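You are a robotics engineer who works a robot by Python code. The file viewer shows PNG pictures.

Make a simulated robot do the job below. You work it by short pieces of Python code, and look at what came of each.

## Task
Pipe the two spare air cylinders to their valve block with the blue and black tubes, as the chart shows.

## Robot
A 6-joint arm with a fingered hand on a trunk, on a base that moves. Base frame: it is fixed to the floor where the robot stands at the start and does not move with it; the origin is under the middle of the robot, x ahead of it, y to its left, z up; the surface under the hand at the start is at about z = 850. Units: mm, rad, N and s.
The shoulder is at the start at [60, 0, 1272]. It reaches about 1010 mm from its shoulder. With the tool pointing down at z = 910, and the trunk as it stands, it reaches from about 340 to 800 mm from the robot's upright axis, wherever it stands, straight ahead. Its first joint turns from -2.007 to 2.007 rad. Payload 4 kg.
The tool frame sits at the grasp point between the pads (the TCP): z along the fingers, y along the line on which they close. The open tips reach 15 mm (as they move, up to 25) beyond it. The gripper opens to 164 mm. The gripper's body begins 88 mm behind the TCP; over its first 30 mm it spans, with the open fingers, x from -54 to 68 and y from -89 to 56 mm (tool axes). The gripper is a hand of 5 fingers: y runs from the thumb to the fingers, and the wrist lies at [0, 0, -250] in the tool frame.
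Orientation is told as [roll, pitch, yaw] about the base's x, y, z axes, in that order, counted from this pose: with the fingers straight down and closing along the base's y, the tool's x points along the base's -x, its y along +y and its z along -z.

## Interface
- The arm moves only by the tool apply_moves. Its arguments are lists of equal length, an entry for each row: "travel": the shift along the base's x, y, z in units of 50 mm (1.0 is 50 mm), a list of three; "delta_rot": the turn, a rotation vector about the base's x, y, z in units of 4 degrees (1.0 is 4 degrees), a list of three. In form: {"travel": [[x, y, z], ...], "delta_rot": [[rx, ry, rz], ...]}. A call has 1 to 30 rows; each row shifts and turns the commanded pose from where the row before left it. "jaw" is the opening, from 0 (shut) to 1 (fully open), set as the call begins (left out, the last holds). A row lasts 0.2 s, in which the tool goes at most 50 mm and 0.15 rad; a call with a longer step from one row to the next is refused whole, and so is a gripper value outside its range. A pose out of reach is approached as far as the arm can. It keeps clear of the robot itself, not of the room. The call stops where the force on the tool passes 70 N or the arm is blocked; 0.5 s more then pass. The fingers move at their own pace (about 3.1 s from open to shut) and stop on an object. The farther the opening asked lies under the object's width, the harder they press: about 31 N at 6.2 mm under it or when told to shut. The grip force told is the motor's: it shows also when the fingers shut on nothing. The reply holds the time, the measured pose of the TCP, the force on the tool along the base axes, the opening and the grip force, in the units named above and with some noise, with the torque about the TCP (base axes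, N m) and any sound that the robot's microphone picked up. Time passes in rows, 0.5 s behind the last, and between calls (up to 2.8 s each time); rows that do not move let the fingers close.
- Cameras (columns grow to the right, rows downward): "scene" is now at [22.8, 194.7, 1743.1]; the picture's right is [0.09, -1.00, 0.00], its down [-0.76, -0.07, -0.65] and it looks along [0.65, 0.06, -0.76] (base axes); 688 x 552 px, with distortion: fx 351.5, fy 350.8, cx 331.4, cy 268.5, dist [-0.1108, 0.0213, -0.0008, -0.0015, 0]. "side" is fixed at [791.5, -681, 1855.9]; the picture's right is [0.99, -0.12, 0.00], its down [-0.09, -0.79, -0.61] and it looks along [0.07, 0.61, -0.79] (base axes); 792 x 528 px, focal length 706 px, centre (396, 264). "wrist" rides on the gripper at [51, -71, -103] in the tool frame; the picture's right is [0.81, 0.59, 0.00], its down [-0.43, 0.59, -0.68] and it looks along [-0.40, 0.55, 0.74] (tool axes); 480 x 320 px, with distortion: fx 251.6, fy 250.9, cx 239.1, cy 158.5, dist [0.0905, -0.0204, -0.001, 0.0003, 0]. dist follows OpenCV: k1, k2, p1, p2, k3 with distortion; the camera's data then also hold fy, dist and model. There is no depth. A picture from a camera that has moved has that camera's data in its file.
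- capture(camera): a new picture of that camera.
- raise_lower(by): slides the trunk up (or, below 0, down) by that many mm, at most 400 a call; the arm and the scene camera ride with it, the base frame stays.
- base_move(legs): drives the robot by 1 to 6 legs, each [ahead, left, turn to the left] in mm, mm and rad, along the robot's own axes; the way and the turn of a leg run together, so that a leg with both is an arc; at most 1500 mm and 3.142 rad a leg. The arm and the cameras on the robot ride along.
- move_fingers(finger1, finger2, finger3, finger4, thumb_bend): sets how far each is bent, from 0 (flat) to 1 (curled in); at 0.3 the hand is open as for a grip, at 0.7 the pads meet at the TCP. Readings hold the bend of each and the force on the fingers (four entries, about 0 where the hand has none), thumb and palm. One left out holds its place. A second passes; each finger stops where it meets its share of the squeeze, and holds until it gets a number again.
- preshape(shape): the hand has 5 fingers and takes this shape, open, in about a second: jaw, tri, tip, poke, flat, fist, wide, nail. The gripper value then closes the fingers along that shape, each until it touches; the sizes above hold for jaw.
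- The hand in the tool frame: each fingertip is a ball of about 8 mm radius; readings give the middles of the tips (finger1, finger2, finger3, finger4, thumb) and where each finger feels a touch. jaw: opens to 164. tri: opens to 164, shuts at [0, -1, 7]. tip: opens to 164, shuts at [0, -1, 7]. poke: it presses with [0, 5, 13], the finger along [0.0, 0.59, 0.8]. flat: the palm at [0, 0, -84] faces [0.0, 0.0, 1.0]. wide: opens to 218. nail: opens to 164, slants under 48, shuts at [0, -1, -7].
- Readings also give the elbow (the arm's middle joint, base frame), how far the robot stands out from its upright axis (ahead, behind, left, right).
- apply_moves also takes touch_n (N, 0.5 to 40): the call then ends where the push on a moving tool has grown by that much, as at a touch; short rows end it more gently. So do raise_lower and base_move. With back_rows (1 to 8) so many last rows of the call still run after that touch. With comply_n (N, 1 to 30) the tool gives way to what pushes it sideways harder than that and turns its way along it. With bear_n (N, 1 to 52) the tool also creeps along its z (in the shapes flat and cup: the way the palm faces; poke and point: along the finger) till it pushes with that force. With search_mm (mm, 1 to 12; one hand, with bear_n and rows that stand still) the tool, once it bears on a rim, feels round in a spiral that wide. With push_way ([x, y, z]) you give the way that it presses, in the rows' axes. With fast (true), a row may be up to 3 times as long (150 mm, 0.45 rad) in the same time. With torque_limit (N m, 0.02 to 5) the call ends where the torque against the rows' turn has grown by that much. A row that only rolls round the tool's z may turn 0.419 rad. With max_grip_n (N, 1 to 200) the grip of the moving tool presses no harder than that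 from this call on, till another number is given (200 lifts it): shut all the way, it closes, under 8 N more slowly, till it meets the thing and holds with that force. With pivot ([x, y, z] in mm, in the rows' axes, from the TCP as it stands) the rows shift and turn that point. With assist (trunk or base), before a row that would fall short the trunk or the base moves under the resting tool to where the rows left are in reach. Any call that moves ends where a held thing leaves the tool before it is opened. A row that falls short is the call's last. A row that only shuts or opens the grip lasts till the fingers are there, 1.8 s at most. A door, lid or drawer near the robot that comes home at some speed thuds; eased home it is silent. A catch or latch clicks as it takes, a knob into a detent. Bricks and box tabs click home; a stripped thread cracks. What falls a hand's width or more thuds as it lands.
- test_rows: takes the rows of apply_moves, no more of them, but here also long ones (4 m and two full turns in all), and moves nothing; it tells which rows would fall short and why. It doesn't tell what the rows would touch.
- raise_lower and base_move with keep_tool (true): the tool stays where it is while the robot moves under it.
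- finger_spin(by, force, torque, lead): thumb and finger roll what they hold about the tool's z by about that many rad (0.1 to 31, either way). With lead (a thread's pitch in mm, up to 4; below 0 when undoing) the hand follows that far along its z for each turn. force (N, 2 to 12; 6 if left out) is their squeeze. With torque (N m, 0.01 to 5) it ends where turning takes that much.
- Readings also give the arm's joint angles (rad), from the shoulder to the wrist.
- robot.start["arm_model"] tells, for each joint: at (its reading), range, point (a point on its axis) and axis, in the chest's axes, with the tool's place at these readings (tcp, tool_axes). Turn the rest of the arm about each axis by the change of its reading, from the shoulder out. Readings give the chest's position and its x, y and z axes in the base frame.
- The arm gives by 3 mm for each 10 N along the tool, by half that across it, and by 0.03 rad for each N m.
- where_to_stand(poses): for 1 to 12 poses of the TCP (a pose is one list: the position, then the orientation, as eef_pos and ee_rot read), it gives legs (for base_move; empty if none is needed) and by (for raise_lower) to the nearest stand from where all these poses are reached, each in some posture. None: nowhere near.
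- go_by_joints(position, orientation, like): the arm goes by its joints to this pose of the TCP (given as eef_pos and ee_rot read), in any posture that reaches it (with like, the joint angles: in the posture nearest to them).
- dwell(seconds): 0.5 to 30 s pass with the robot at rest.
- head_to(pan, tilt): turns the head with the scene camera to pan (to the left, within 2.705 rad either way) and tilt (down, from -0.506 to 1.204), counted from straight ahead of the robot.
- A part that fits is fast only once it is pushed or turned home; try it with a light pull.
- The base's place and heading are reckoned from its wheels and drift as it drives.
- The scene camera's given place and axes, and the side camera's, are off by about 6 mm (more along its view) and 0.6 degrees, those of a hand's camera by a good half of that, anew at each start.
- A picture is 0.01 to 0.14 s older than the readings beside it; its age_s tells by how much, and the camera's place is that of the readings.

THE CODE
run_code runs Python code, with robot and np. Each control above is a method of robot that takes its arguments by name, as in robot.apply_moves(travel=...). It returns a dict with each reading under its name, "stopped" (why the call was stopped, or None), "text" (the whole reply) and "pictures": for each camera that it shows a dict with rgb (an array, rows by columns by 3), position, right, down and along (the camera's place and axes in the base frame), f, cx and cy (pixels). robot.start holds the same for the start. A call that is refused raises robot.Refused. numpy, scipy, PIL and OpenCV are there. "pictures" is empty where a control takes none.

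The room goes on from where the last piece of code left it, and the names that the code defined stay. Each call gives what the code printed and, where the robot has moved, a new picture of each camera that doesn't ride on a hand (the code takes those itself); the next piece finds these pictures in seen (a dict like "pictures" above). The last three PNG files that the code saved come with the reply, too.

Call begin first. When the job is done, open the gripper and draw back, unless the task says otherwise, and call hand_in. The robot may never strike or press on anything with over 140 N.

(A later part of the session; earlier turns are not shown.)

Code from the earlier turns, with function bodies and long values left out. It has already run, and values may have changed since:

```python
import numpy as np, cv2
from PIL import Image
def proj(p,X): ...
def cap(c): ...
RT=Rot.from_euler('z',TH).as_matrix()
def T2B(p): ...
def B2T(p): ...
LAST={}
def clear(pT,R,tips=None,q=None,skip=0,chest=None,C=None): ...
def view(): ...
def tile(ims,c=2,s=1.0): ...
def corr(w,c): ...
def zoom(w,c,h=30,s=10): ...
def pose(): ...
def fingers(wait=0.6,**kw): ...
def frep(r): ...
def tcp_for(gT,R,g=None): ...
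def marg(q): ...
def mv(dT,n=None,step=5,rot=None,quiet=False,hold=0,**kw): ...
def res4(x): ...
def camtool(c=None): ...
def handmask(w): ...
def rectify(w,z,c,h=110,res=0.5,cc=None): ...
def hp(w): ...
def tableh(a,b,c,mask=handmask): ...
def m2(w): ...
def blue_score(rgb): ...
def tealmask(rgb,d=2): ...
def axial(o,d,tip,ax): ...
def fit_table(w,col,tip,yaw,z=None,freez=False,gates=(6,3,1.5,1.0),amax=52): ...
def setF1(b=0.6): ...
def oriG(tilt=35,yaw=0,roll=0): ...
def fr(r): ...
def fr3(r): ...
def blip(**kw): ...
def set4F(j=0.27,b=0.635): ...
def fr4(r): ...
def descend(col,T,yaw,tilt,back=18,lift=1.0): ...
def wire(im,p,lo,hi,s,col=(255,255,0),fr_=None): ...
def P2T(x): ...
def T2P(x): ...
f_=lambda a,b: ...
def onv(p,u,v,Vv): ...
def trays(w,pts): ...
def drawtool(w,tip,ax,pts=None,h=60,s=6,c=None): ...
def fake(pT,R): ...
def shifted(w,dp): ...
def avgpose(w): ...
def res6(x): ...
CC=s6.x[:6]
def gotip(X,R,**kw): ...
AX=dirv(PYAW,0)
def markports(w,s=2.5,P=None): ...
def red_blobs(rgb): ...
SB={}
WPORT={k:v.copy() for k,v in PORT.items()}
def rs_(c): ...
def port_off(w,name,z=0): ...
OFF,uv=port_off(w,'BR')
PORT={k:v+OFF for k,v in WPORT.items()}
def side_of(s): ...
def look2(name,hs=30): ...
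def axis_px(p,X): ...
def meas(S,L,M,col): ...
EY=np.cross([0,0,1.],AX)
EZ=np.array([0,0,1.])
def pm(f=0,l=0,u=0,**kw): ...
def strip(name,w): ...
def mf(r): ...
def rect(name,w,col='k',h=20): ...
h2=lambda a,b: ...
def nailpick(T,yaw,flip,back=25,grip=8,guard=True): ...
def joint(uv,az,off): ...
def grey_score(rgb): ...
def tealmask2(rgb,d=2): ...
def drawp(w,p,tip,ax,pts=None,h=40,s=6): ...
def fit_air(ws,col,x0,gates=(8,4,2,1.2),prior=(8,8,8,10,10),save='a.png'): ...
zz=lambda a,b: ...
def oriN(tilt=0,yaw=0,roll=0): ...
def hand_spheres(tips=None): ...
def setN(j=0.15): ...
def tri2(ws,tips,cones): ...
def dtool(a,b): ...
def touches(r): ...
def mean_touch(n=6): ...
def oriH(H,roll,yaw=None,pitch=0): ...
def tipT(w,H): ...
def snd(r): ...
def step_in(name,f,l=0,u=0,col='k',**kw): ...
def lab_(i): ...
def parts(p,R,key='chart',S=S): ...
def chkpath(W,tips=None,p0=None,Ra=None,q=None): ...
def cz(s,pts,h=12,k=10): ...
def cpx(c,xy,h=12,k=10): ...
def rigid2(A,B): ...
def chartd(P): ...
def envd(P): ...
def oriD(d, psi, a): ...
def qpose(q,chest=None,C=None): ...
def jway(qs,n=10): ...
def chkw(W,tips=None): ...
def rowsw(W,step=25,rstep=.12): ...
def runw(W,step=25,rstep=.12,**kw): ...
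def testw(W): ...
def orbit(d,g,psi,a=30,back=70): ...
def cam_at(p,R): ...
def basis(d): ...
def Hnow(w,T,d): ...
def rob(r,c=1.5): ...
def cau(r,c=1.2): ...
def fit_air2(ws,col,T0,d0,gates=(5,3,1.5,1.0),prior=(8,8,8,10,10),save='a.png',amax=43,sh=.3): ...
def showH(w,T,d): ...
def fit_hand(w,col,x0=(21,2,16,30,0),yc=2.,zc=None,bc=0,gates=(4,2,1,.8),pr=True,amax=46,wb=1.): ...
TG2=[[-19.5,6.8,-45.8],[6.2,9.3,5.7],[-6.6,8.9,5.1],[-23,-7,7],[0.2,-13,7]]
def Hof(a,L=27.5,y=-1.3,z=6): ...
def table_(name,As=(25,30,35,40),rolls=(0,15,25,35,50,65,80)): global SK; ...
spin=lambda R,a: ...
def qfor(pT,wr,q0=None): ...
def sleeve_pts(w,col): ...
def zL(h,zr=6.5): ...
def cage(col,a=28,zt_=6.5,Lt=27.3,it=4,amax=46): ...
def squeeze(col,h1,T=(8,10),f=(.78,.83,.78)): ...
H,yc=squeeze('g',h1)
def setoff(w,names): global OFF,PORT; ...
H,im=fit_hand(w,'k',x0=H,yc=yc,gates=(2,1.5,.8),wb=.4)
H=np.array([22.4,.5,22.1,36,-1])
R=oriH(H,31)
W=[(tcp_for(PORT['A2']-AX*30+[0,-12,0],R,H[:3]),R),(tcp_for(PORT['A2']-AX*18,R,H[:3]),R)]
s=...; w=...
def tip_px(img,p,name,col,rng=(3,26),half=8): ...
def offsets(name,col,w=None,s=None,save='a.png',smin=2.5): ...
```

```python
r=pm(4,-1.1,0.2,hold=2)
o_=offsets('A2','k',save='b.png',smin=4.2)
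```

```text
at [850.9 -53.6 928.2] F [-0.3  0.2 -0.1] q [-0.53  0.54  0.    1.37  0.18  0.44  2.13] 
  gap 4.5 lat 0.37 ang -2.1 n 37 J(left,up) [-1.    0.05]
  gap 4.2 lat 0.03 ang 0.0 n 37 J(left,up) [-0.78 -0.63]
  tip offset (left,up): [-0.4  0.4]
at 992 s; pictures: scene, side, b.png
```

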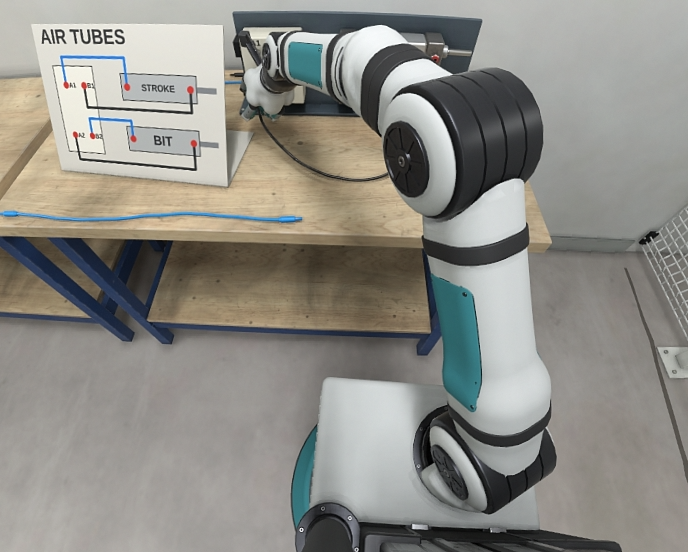

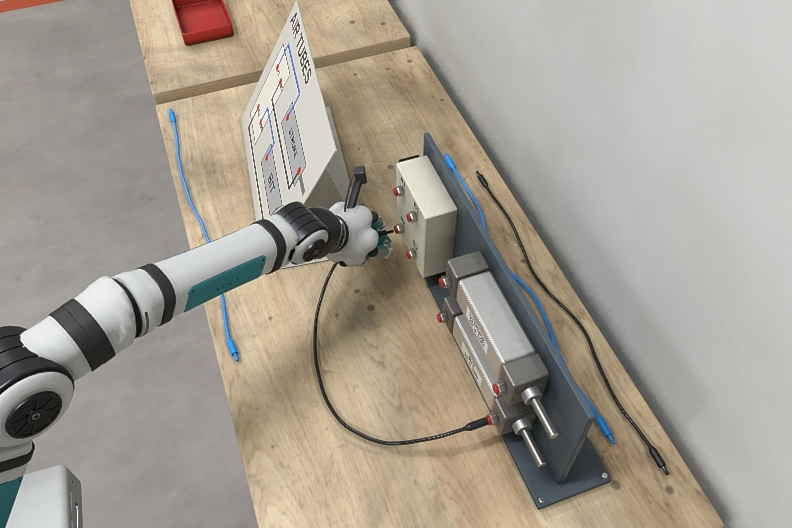

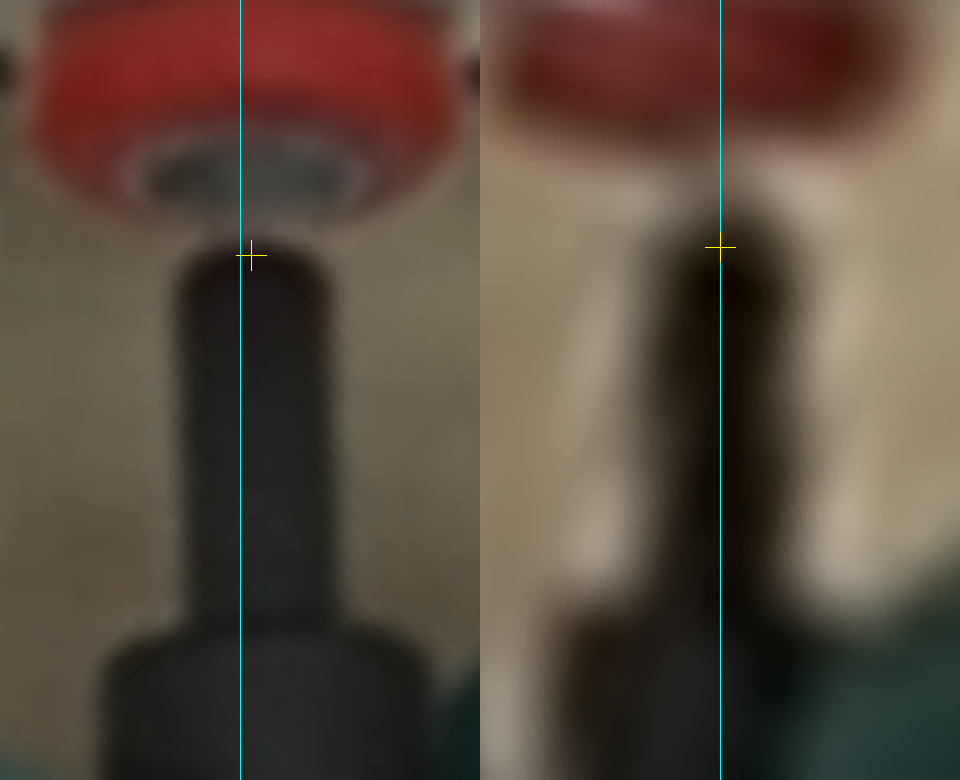

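```python
def depth(name,w):
    # how far the collet face has come over the tip, from the collet's place in the wrist picture (tip assumed fixed in the hand)
    c=camtool();ax=dtool(*H[3:]);B=red_blobs(w['rgb']);ss=np.arange(-10,22,.1);uv=proj(c,H[:3][None]-ax[None]*(ss[:,None]-2))
    if not len(B): return np.nan
    d=np.linalg.norm(uv[:,None]-B[None,:,:2],axis=2).min(1);return ss[d.argmin()]
def step_in(name,f,l=0,u=0,**kw):
    r=pm(f,l,u,hold=2,quiet=True,step=1,**kw);w=cap('wrist');d=depth(name,w)
    print('f %.1f'%f,'depth %.1f'%d,'F',mf(r),'ff',r['finger forces'][:5],r['stopped'] or '',snd(r) or '')
    return r,zoom(w,proj(camtool(),H[:3]-dtool(*H[3:])*10),45,3),d
def insert(name,n=26,fmax=24):
    ims=[];F=np.zeros(3);ok=False
    for i in range(n):
        r,im,d=step_in(name,1.2,np.clip(F[1]*.1,-.3,.3)*(abs(F[1])>.8),np.clip(F[2]*.1,-.3,.3)*(abs(F[2])>.8));ims.append(im);F=mf(r)
        if any('snap' in x for x in snd(r)): ok=True;break
        if r['stopped'] or F[0]<-fmax or (F[0]<-5 and d<1.5): break
    k=np.unique(np.linspace(0,len(ims)-1,10).round().astype(int));tile([ims[j] for j in k],5).save('a.png');return ok
r=pm(1,.2,-.1,quiet=True);print(insert('A2'))
```

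```text
f 1.2 depth -2.3 F [-0.4 -0.1 -0.3] ff [0.0, 11.0, 7.9, 0.0, 15.2]  
f 1.2 depth -1.2 F [-0.4  0.1 -0.6] ff [0.0, 10.9, 7.4, 0.0, 14.4]  
f 1.2 depth -0.5 F [-1.5  0.4  0.5] ff [0.0, 10.6, 7.3, 0.1, 14.9]  
f 1.2 depth 0.9 F [-0.8  0.4  0.4] ff [0.0, 10.7, 7.4, 0.1, 14.6]  
f 1.2 depth 1.5 F [-2.2  0.2  0.7] ff [0.1, 10.8, 7.4, 0.1, 15.0]  
f 1.2 depth 2.3 F [-4.4  0.5  1. ] ff [0.0, 11.1, 7.7, 0.0, 15.6]  
f 1.2 depth 3.2 F [-7.3  0.4  0.5] ff [0.2, 11.1, 8.0, 0.0, 16.2]  
f 1.2 depth 3.5 F [-8.5  1.4  0.1] ff [0.0, 10.6, 7.9, 0.1, 17.1]  
f 1.2 depth 4.2 F [-9.7  1.   0.3] ff [0.0, 10.7, 8.0, 0.1, 17.0]  
f 1.2 depth 5.9 F [-10.2   1.4   0.2] ff [0.0, 10.8, 8.2, 0.0, 17.1]  
f 1.2 depth 6.0 F [-11.3   2.3   0.2] ff [0.0, 10.6, 8.1, 0.1, 17.7]  
f 1.2 depth 6.2 F [-11.6   1.6   0.1] ff [0.1, 10.9, 8.2, 0.0, 17.3]  
f 1.2 depth 7.0 F [-13.3   0.7  -0.6] ff [0.1, 11.1, 8.6, 0.0, 16.9]  
f 1.2 depth 7.6 F [-13.8   2.1  -0.6] ff [0.0, 10.8, 8.5, 0.0, 17.7]  
f 1.2 depth 8.6 F [-16.1   2.4  -0.7] ff [0.0, 11.1, 8.3, 0.0, 17.9]  
f 1.2 depth 8.8 F [-15.3   2.9  -1.1] ff [0.0, 11.2, 8.5, 0.1, 17.9]  
f 1.2 depth 10.2 F [-15.8   2.2  -1.1] ff [0.0, 11.5, 8.7, 0.0, 17.2]  
f 1.2 depth 11.1 F [-15.8   2.8  -0.9] ff [0.1, 11.6, 8.5, 0.0, 17.1]  
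f 1.2 depth 12.3 F [-15.5   1.   -0.6] ff [0.0, 11.9, 8.6, 0.0, 16.4]  
f 1.2 depth 13.5 F [-16.2   2.3  -1. ] ff [0.1, 11.9, 8.5, 0.1, 16.7]  
f 1.2 depth 15.9 F [-15.5   1.8  -1.6] ff [0.0, 12.2, 7.5, 0.0, 15.4]  
f 1.2 depth 18.1 F [-12.3   5.7  -5. ] ff [0.0, 10.9, 0.0, 0.0, 13.9]  
f 1.2 depth 18.7 F [-12.    6.3  -4.7] ff [0.0, 10.3, 0.0, 0.0, 13.7]  
f 1.2 depth 19.9 F [-12.5   5.8  -4.2] ff [0.0, 14.1, 0.1, 0.0, 13.2]  
f 1.2 depth 20.4 F [-14.    5.4  -5.3] ff [0.1, 15.2, 0.0, 0.1, 13.5]  
f 1.2 depth 19.5 F [-15.9   4.5  -5.8] ff [0.0, 0.0, 0.0, 0.0, 11.4] stopped in row 4: the held thing left the tool; the commanded pose is now the measured one 
False
at 1017 s; pictures: scene, side, a.png
```

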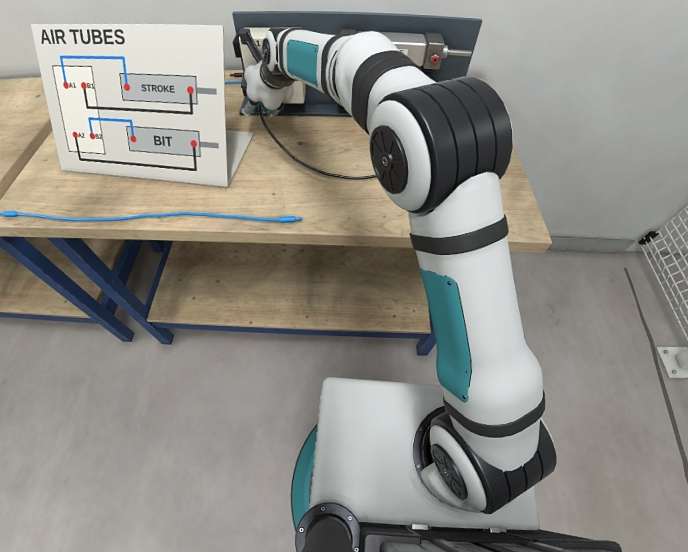

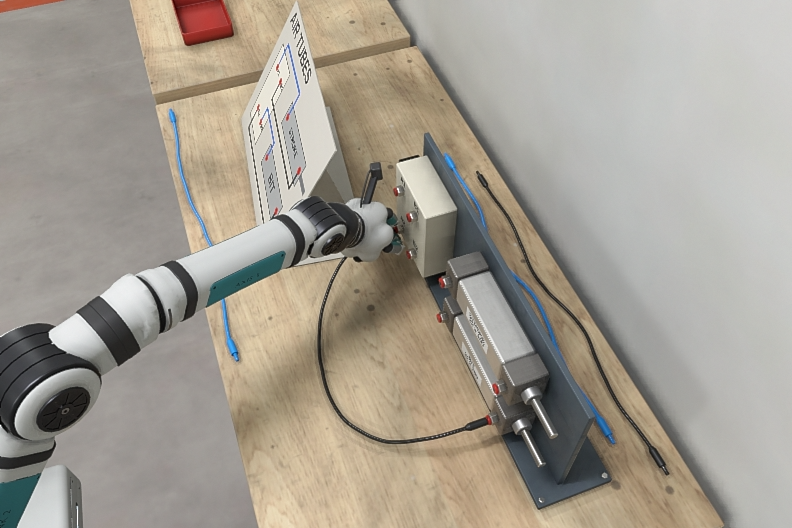

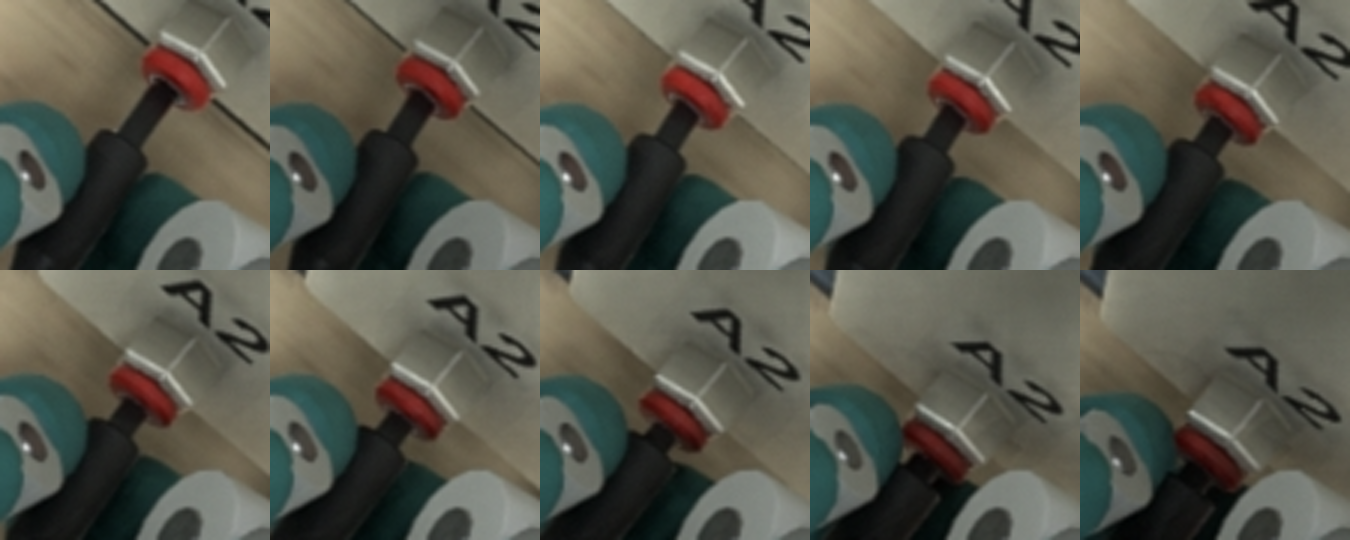

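```python
fr3(LAST);w0=view()
r=pm(-2,quiet=True,step=1)
r=fingers(finger2=.63,finger3=.63,thumb_bend=.625,wait=.5);fr3(r)
r=pm(-14,step=2);fr3(r);w=view()
Image.fromarray(np.hstack([zoom(w0,(255,140),60,6),zoom(w,(255,140),60,6)])).save('a.png')
```

```text
open 41.2 grip 5.5 tips [[1.1, 10.0, 2.5], [-9.4, 2.8, 3.0], [-0.7, -6.3, 5.1]] ff [0.0, 0.0, 0.0, 0.0, 11.4, 0.0] F [-4.5  3.8 -1.3] ['touch: [-, -, -, -, [0.4, -2.8, 1.3]]']
open 46.1 grip 6.4 tips [[16.6, 18.4, 7.7], [-12.8, 17.7, 6.8], [-0.5, -20.5, 5.2]] ff [0.0, 12.5, 0.0, 0.0, 0.0, 0.0] F [-10.1   5.7  -2.2] ['touch: [-, [35.5, 41.9, -22.5], -, -, -]']
at [861.5 -48.8 923.1] F [-0.7  0.1 -0.1] q [-0.52  0.59  0.    1.31  0.18  0.47  2.13] 
open 46.1 grip 0.4 tips [[28.8, 18.9, 9.5], [-12.8, 17.7, 6.8], [-0.5, -20.5, 5.2]] ff [0.0, 0.7, 0.0, 0.1, 0.0, 0.0] F [-0.7  0.1 -0.1] ['touch: [-, [41.9, 42.7, -15.0], -, -, -]']
at 1022 s; pictures: scene, side, a.png
```

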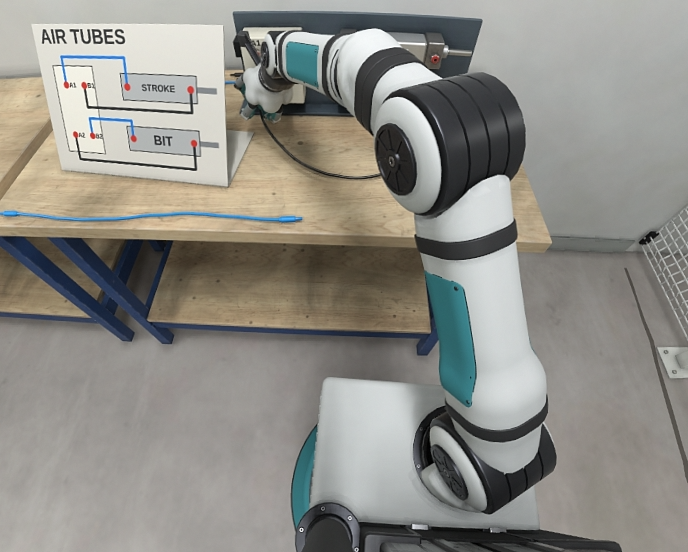

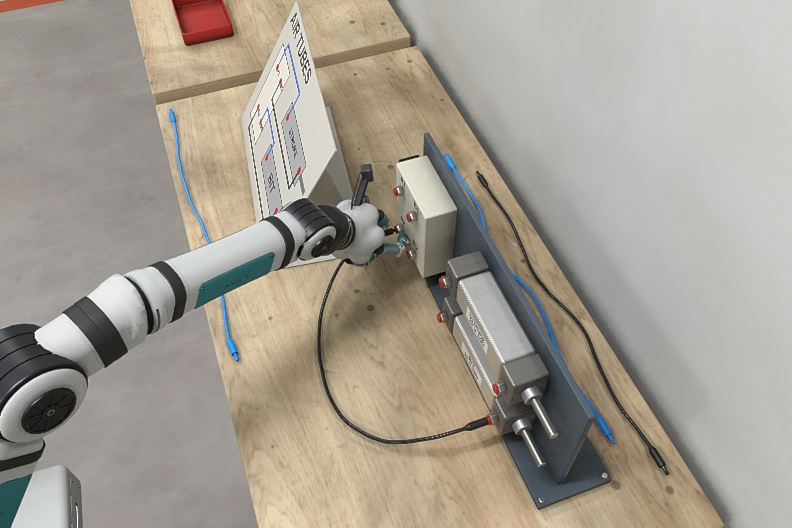

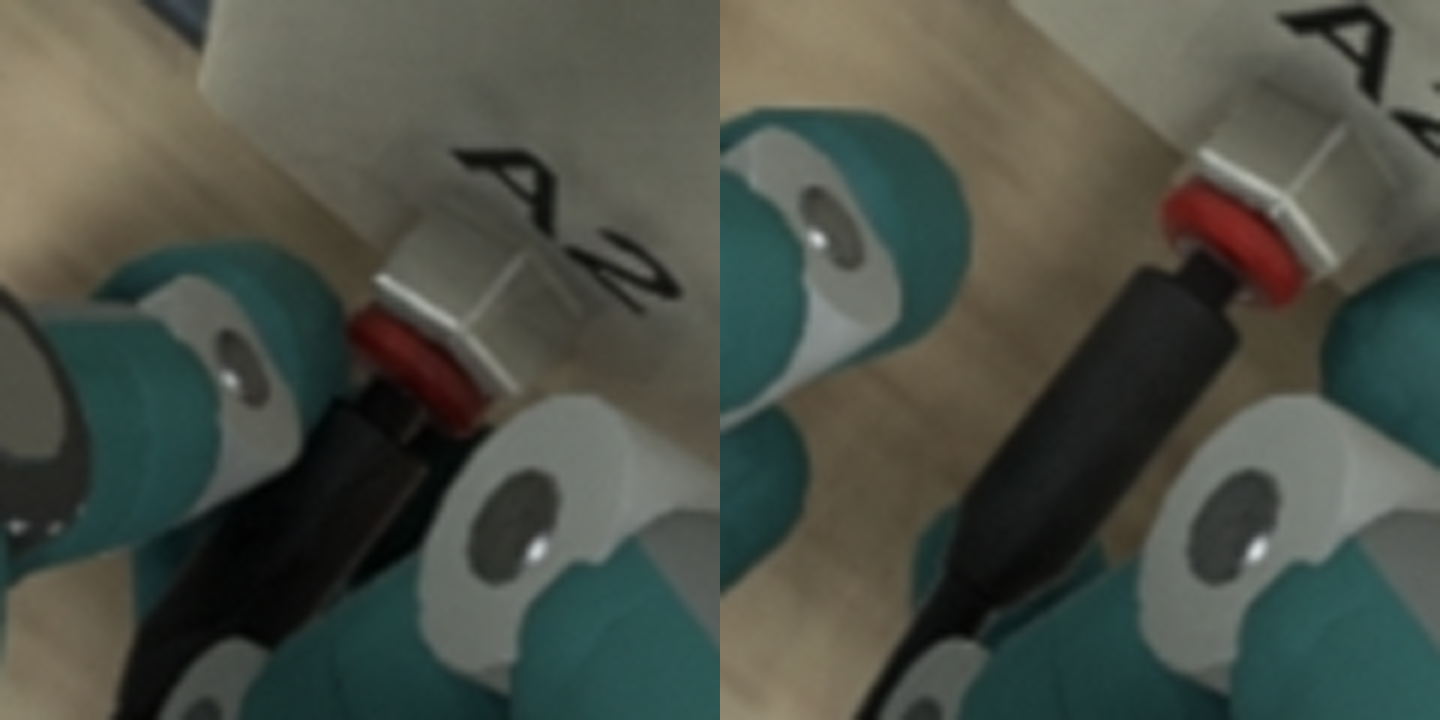

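```python
p,R=pose();X=p+B2T(R@np.array([41.9,42.7,-15]));print('touch rel B2',np.array([AX,EY,EZ])@(X-PORT['B2']))
def sl_tool(name,s):
    p,R=pose();return R.T@T2B(PORT[name]-AX*s-p),R.T@T2B(AX)
print([sl_tool('A2',s)[0].round(1) for s in(4.5,17,29,35)],sl_tool('A2',0)[1].round(2))
r=fingers(finger2=.655,wait=1);fr3(r)
Image.fromarray(zoom(view(),(265,140),80,5)).save('a.png')
```

```text
touch rel B2 [1.42 7.17 8.02]
[array([16.6,  1.3,  8.3]), array([6.4, 1.7, 1.1]), array([-3.4,  2. , -5.9]), array([-8.3,  2.2, -9.4])] [ 0.81 -0.03  0.58]
open 48.9 grip 0.1 tips [[18.9, 18.8, 8.7], [-12.8, 17.7, 6.8], [0.3, -23.2, 5.6]] ff [0.0, 0.0, 0.0, 0.0, 0.0, 0.1] F [ 1.1 -0.1 -0.3] []
at 1025 s; pictures: scene, side, a.png
```

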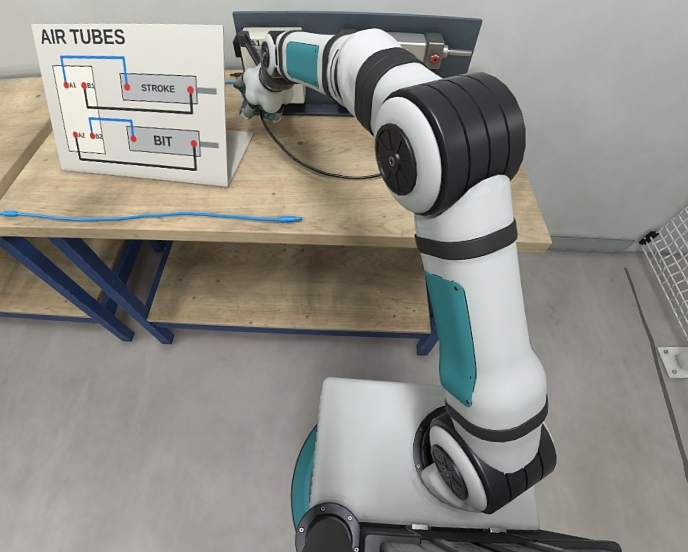

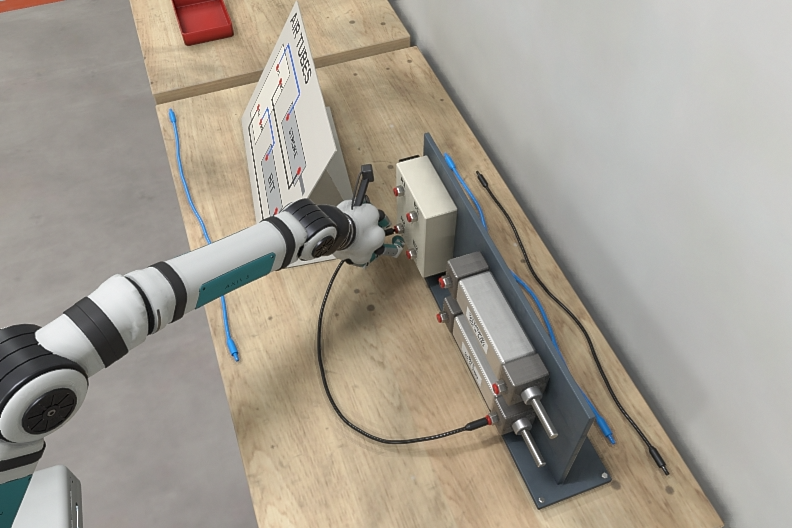

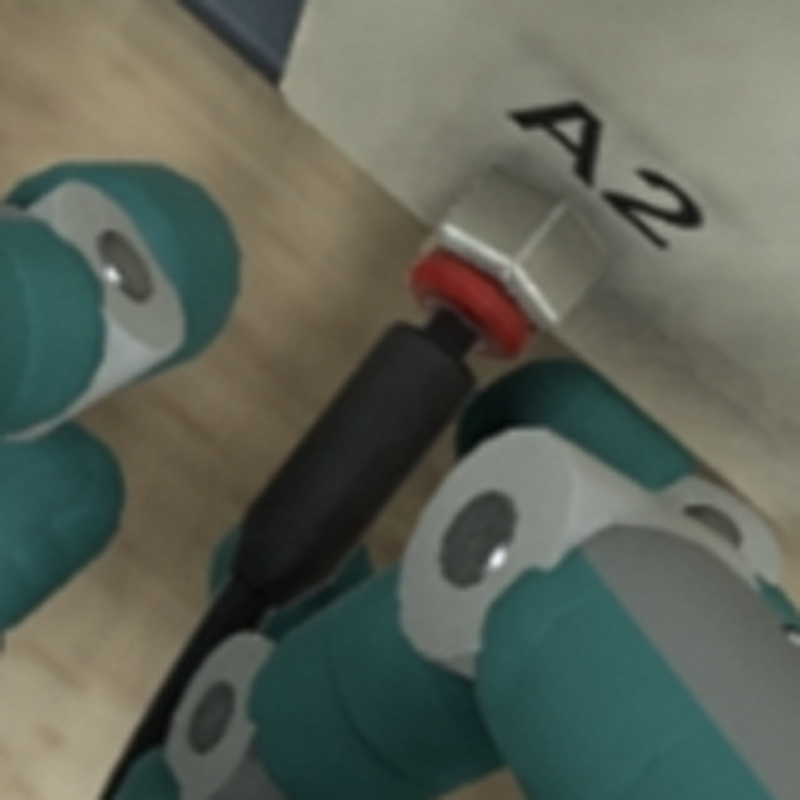

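```python
w=view();B=red_blobs(w['rgb']);print(B)
Hh=Hof(30,L=33,y=-1.8,z=8.3);R=oriH(Hh,28);SK=[PORT['A2']]
for f in(8.5,13,18): print(f,clear(tcp_for(PORT['A2']+AX*f,R,Hh[:3]),R,TG2))
W=[(tcp_for(PORT['A2']+AX*8.5,R,Hh[:3]),R)];chkw(W);print(W[0][0],pose()[0])
r=runw(W,step=2,rstep=.02,touch_n=3);fr3(r)
r=fingers(finger2=.64,finger3=.64,thumb_bend=.64,wait=1.5);fr3(r);w=view()
h0=Hnow(w,PORT['A2']+AX*8.5,AX);print(h0.round(1))
Image.fromarray(drawtool(w,h0[:3],dtool(*h0[3:]),c=(265,135))).save('a.png')
```

```text
[[ 439.63   26.82 1931.  ]
 [ 279.19  118.7   156.  ]
 [ 367.6   193.29  173.  ]]
8.5 {'table': 57, 'panel': 23, 'fit': 15, 'chart': 36, 'wall': 313}
13 {'table': 57, 'panel': 19, 'fit': 12, 'chart': 37, 'wall': 309}
18 {'table': 57, 'panel': 14, 'fit': 8, 'chart': 39, 'wall': 304}
way {'table': 43, 'panel': 13, 'fit': 5, 'chart': 32, 'wall': 303} ikerr 0.0 margin 0.79 min|q5| 0.51 qend [-0.5   0.61  0.    1.23  0.24  0.63  2.02]
[855.73 -56.47 929.49] [860.93 -50.1  922.95]
at [856.7 -55.5 931.8] F [-0.   0.3  0.2] err [0.9 1.  2.3] rot 0.32deg q [-0.5   0.6   0.    1.24  0.25  0.62  2.02] 
open 48.9 grip 0.2 tips [[18.9, 18.8, 8.7], [-12.8, 17.7, 6.8], [0.3, -23.2, 5.6]] ff [0.0, 0.0, 0.0, 0.0, 0.1, 0.0] F [-0.   0.3  0.2] []
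open 47.6 grip 0.0 tips [[11.1, 15.7, 6.4], [-12.5, 15.8, 7.7], [0.2, -19.8, 5.8]] ff [0.0, 0.0, 0.0, 0.0, 0.0, 0.1] F [-0.4 -0.8 -0.7] []
[27.   0.4 25.6 30.1 -0.1]
at 1030 s; pictures: scene, side, a.png
```

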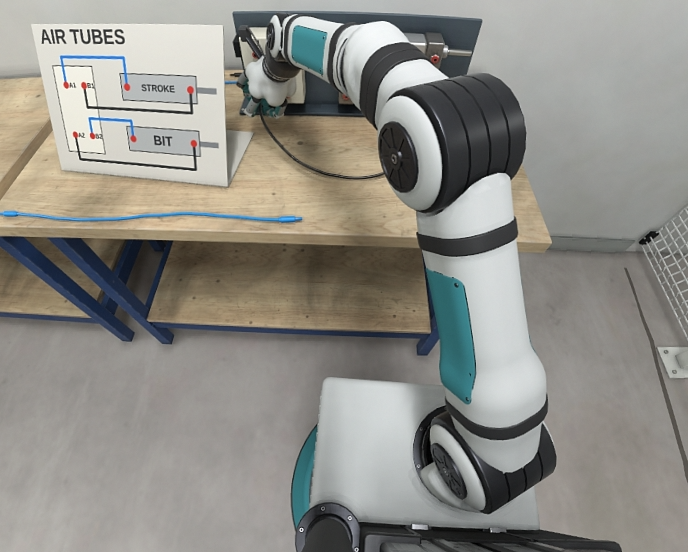

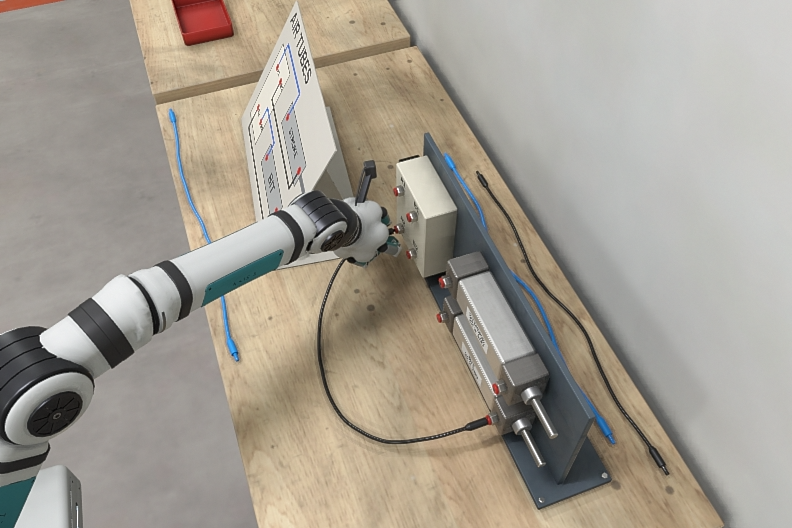

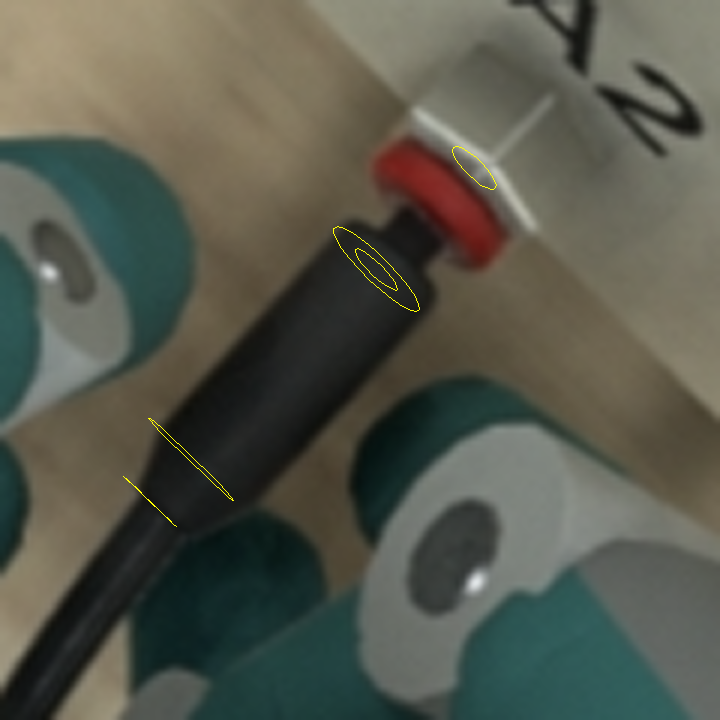

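```python
xt,yt,zt=(RT.T@R).T
r=mv(yt*1.5+zt*1,quiet=True,hold=2)
r=fingers(finger2=.68,finger3=.69,thumb_bend=.69,wait=1.0);fr3(r);print(mean_touch(8),mf(LAST))
w=view();Image.fromarray(zoom(w,(265,135),60,6)).save('a.png')
```

```text
open 44.4 grip 12.2 tips [[7.7, 10.9, 6.7], [-7.1, 10.0, 8.1], [0.1, -11.9, 6.8]] ff [0.0, 5.4, 6.9, 0.1, 12.2, 0.0] F [ 0.2  1.3 -0.4] ['touch: [-, [5.8, 5.8, 9.1], [-5.2, 4.9, 5.5], -, [0.2, -6.4, 5.7]]']
[None, array([5.94, 6.19, 7.86]), array([-5.16,  5.06,  6.01]), None, array([ 0.08, -6.39,  5.68])] [ 0.4  1.3 -0.1]
at 1037 s; pictures: scene, side, a.png
```

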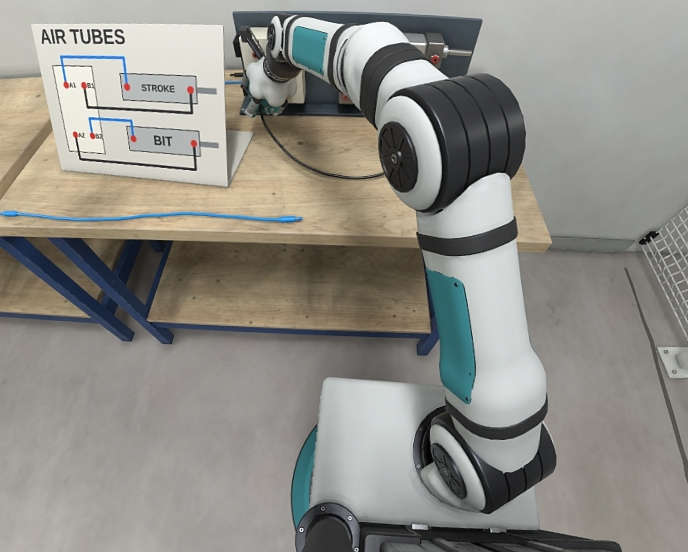

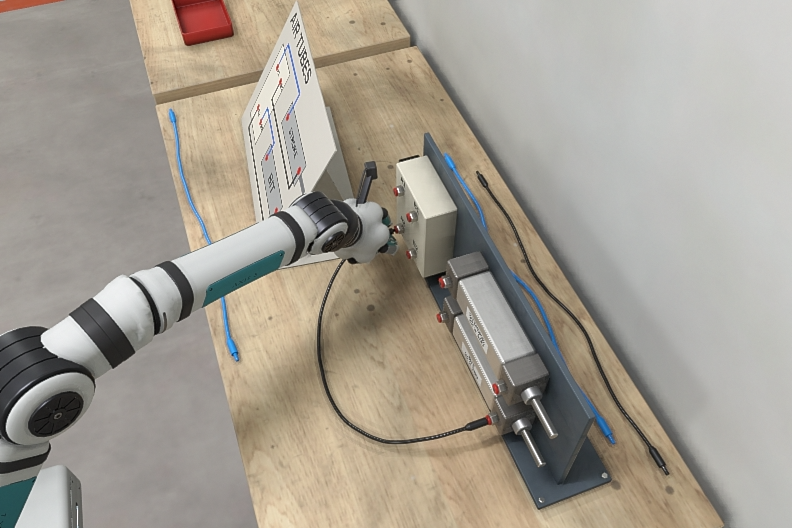

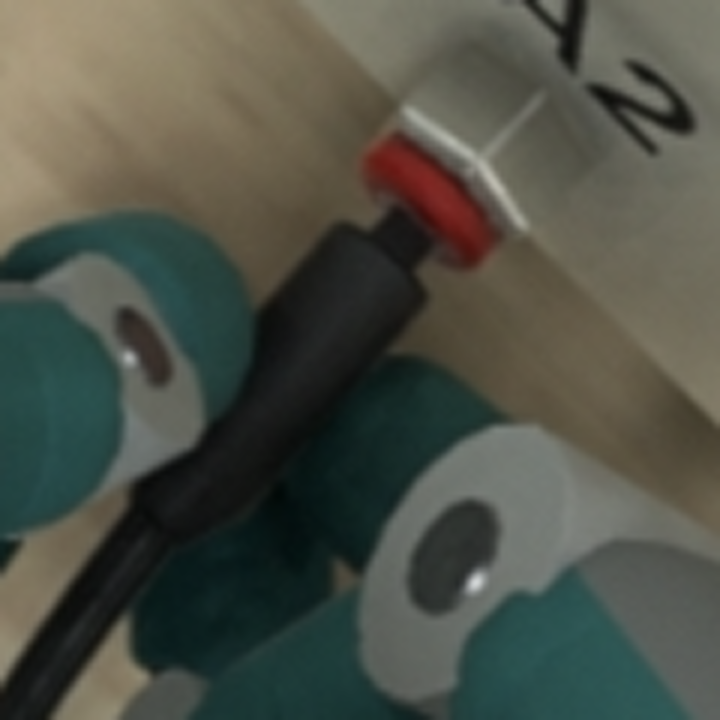

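```python
def axis_from_touch(mt,tips):
    P=[mt[i]+(mt[i]-np.array(tips[i]))/np.linalg.norm(mt[i]-np.array(tips[i]))*5.3 for i in(1,2,4)];return np.array(P)
r=fingers(finger2=.655,finger3=.655,thumb_bend=.655,wait=.5)
r=mv(-zt*2.2+AX*.8,quiet=True,hold=2)
r=fingers(finger2=.78,finger3=.83,thumb_bend=.78,wait=1.5);fr3(r);mt=mean_touch(6);print(mt,mf(LAST))
P=axis_from_touch(mt,LAST['fingertips']);print(P.round(1),'z at x=0',(P[:,2]-P[:,0]*np.tan(np.radians(30))).round(1))
w=view();Image.fromarray(zoom(w,(265,135),60,6)).save('a.png')
```

```text
open 44.4 grip 16.3 tips [[7.4, 11.3, 5.8], [-8.3, 12.3, 6.2], [-0.1, -10.2, 7.3]] ff [0.2, 7.2, 7.9, 0.1, 17.2, 0.0] F [-0.7  1.4  1.7] ['touch: [-, [5.5, 6.8, 7.7], [-4.9, 6.3, 6.0], -, [0.5, -5.0, 7.1]]']
[None, array([5.02, 5.73, 7.85]), array([-4.75,  7.02,  5.97]), None, array([ 0.35, -4.73,  7.12])] [-1.1  2.2  2.5]
[[ 3.   1.1  9.5]
 [-1.8  2.6  5.8]
 [ 0.8  0.5  6.9]] z at x=0 [7.8 6.8 6.5]
at 1046 s; pictures: scene, side, a.png
```

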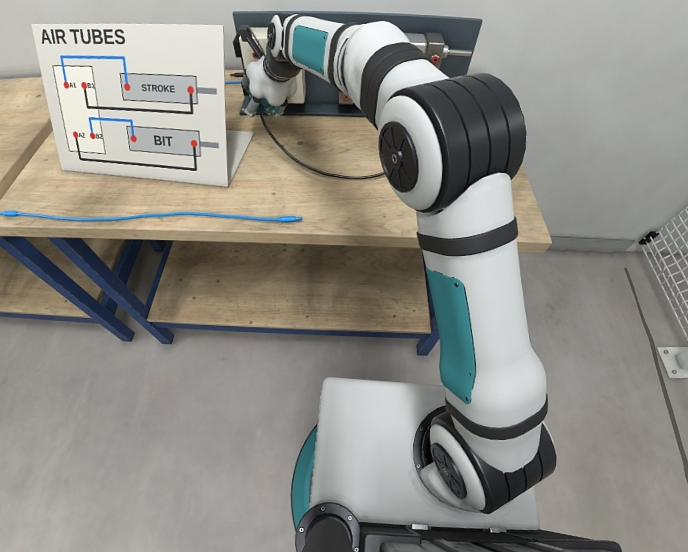

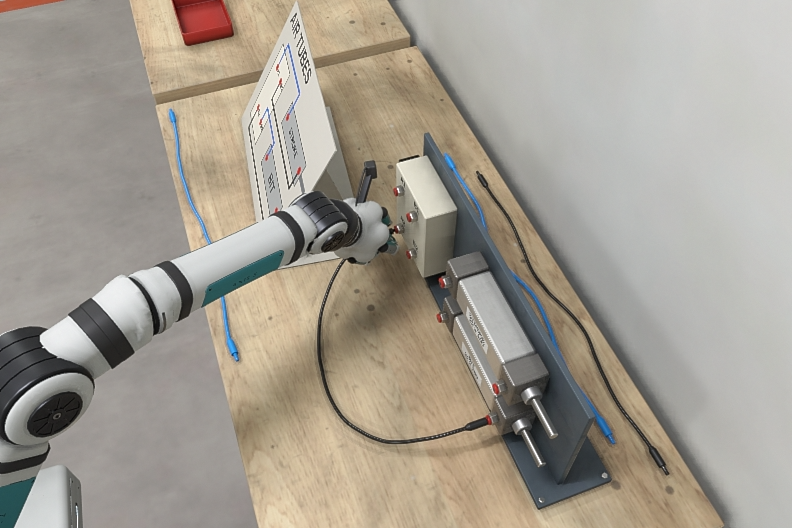

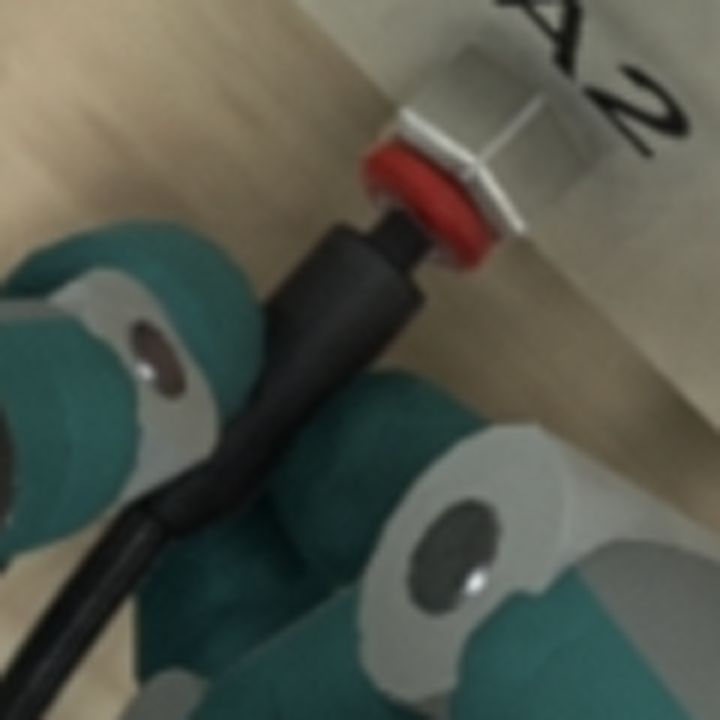

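```python
def insert(name,n=26,fmax=26,step=1.2,rim=True):
    ims=[];F=mf(LAST);ok=False;R=pose()[1];PA=np.array([AX,EY,EZ]);yp=PA@B2T(R[:,1]);zp=PA@B2T(R[:,2]);zp[0]=0;zp/=np.linalg.norm(zp);d=-9
    for i in range(n):
        fy=F@yp;c=yp*np.clip(fy*.12,-.35,.35)*(abs(fy)>.8)
        r,im,d=step_in(name,step,c[1],c[2]);ims.append(im);F=mf(r);t=touches(r)
        print('      Fy %.1f Fperp %.1f'%(F@yp,F@zp),'touch z-tip z',[None if t[j] is None else round(t[j][2]-r['fingertips'][j][2],1) for j in(1,2,4)])
        if any('snap' in x for x in snd(r)): ok=True;break
        if r['stopped'] or F[0]<-fmax or (rim and F[0]<-5 and d<1.2) or min(r['finger forces'][1:3])<3 or F@zp>4.5: break
    k=np.unique(np.linspace(0,len(ims)-1,10).round().astype(int));tile([ims[j] for j in k],5).save('a.png');return ok
H=Hof(30,L=33,y=1,z=7)
r=mv(-yt*.6,quiet=True,hold=2);print(mf(r));print(insert('A2',n=16,rim=False))
```

```text
[-1.6  1.9  2.2]
f 1.2 depth 7.6 F [-2.5  2.7  1.9] ff [0.0, 6.7, 8.2, 0.0, 17.0]  
      Fy -3.3 Fperp -0.4 touch z-tip z [2.8, -0.2, -0.5]
f 1.2 depth 8.0 F [-5.   2.7  1.4] ff [0.1, 6.8, 9.0, 0.0, 17.3]  
      Fy -3.1 Fperp 0.1 touch z-tip z [3.5, 0.0, -1.0]
f 1.2 depth 8.4 F [-8.   1.2  1.1] ff [0.0, 7.9, 9.8, 0.1, 17.3]  
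      Fy -1.6 Fperp -0.4 touch z-tip z [2.7, 0.7, 0.2]
f 1.2 depth 8.7 F [-10.2   0.7   2.3] ff [0.1, 8.7, 10.0, 0.0, 17.5]  
      Fy -1.7 Fperp -1.7 touch z-tip z [2.2, 0.1, 0.1]
f 1.2 depth 8.8 F [-11.2  -0.    1.8] ff [0.0, 8.8, 10.0, 0.0, 17.0]  
      Fy -0.9 Fperp -1.6 touch z-tip z [2.8, 0.2, 0.2]
f 1.2 depth 9.6 F [-13.9   1.2   1.5] ff [0.0, 8.3, 10.4, 0.0, 17.8]  
      Fy -1.8 Fperp -0.7 touch z-tip z [3.3, 1.8, -0.4]
f 1.2 depth 10.6 F [-15.2   0.4   1.7] ff [0.0, 8.4, 10.7, 0.1, 17.6]  
      Fy -1.2 Fperp -1.3 touch z-tip z [1.9, 0.2, -0.8]
f 1.2 depth 10.7 F [-15.2   0.6   1.5] ff [0.0, 8.5, 10.7, 0.1, 17.6]  
      Fy -1.3 Fperp -1.0 touch z-tip z [3.7, -0.1, 0.4]
f 1.2 depth 14.4 F [-12.1   0.4   1.7] ff [0.1, 8.6, 10.3, 0.0, 17.4]  ['heard: snap']
      Fy -1.2 Fperp -1.3 touch z-tip z [4.1, 0.2, -0.5]
True
at 1055 s; pictures: scene, side, a.png
```

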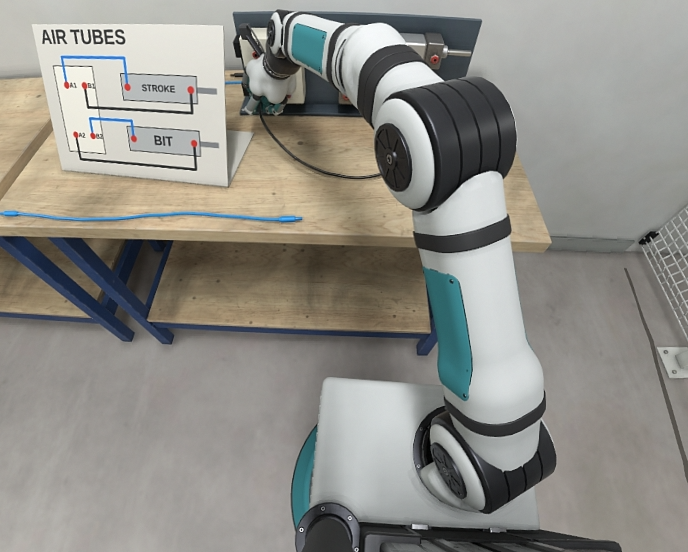

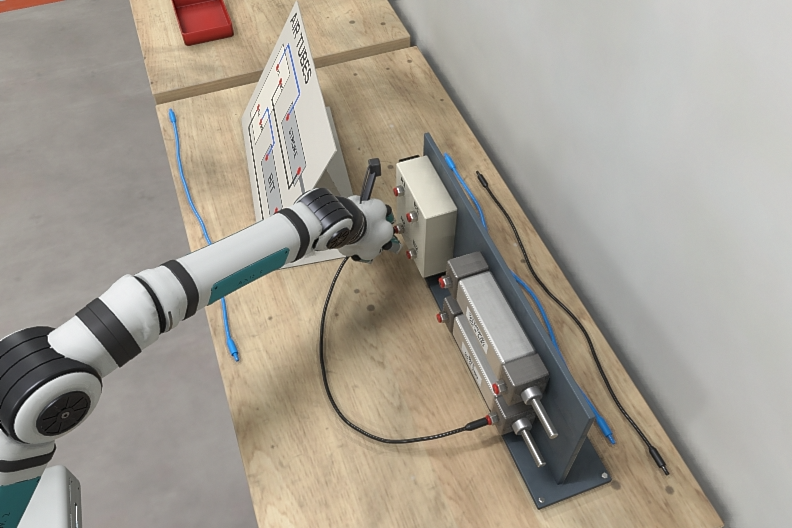

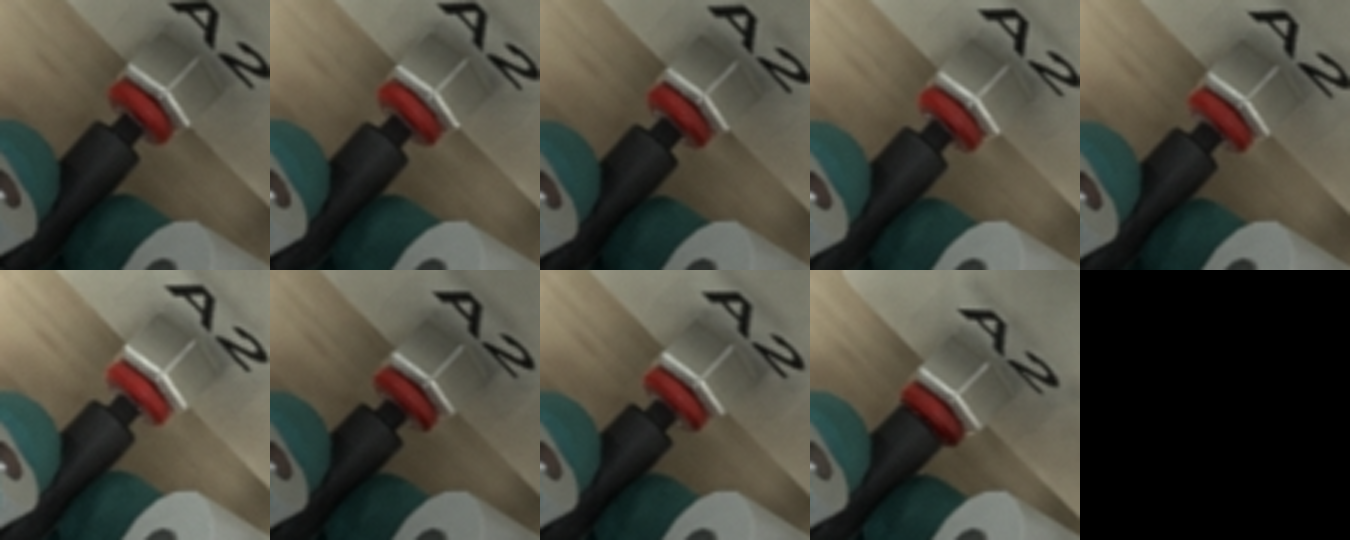

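```python
def tug_release(name,op=.645):
    ims=[];r,im,d=step_in(name,-3);ims.append(im)
    for i in range(9):
        r,im,d=step_in(name,-1.3)
        if mf(r)[0]>4.5: break
    ims.append(im);held=mf(r)[0]>4.5
    r=pm(1.5,quiet=True);r=fingers(finger2=op,finger3=op,thumb_bend=op-.01,wait=1.0);fr3(r)
    ims.append(zoom(cap('wrist'),proj(camtool(),H[:3]-dtool(*H[3:])*10),45,3));tile(ims,3,1.5).save('a.png');return held
print(tug_release('A2'))
R=pose()[1];zt=B2T(R[:,2]);p=pose()[0]
W=[(p-zt*22-AX*3,R),(p-zt*22+[-25,-60,20],R),(np.array([740,-200,1000.]),R)]
if chkw(W): r=runw(W,step=8,touch_n=3)
```

```text
f -3.0 depth 13.9 F [-7.6  0.1  2.3] ff [0.2, 8.9, 9.3, 0.1, 16.4]  
f -1.3 depth 13.4 F [-3.9  0.1  1.6] ff [0.1, 8.7, 8.7, 0.0, 16.2]  
f -1.3 depth 12.8 F [-1.5  0.9  1.6] ff [0.1, 8.5, 8.2, 0.1, 15.9]  
f -1.3 depth 12.5 F [1.5 1.6 0.4] ff [0.1, 7.6, 7.8, 0.0, 15.1]  
f -1.3 depth 12.2 F [ 4.7  1.3 -0.5] ff [0.0, 7.9, 7.6, 0.0, 14.5]  
open 48.7 grip 0.1 tips [[12.1, 17.1, 6.1], [-11.8, 17.3, 7.2], [0.0, -23.3, 6.3]] ff [0.0, 0.0, 0.0, 0.1, 0.0, 0.0] F [-0.3 -0.5  0.6] []
True
way {'table': 57, 'panel': 17, 'fit': 8, 'chart': 29, 'wall': 307} ikerr 0.0 margin 0.40 min|q5| 0.63 qend [-0.35  0.09  0.    1.78  0.4   0.65  1.77]
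at [ 739.6 -200.8 1000.6] F [0.4 0.3 0. ] err [-0.4 -0.8  0.6] rot 0.16deg q [-0.35  0.08  0.    1.78  0.41  0.65  1.77]
at 1070 s; pictures: scene, side, a.png
```

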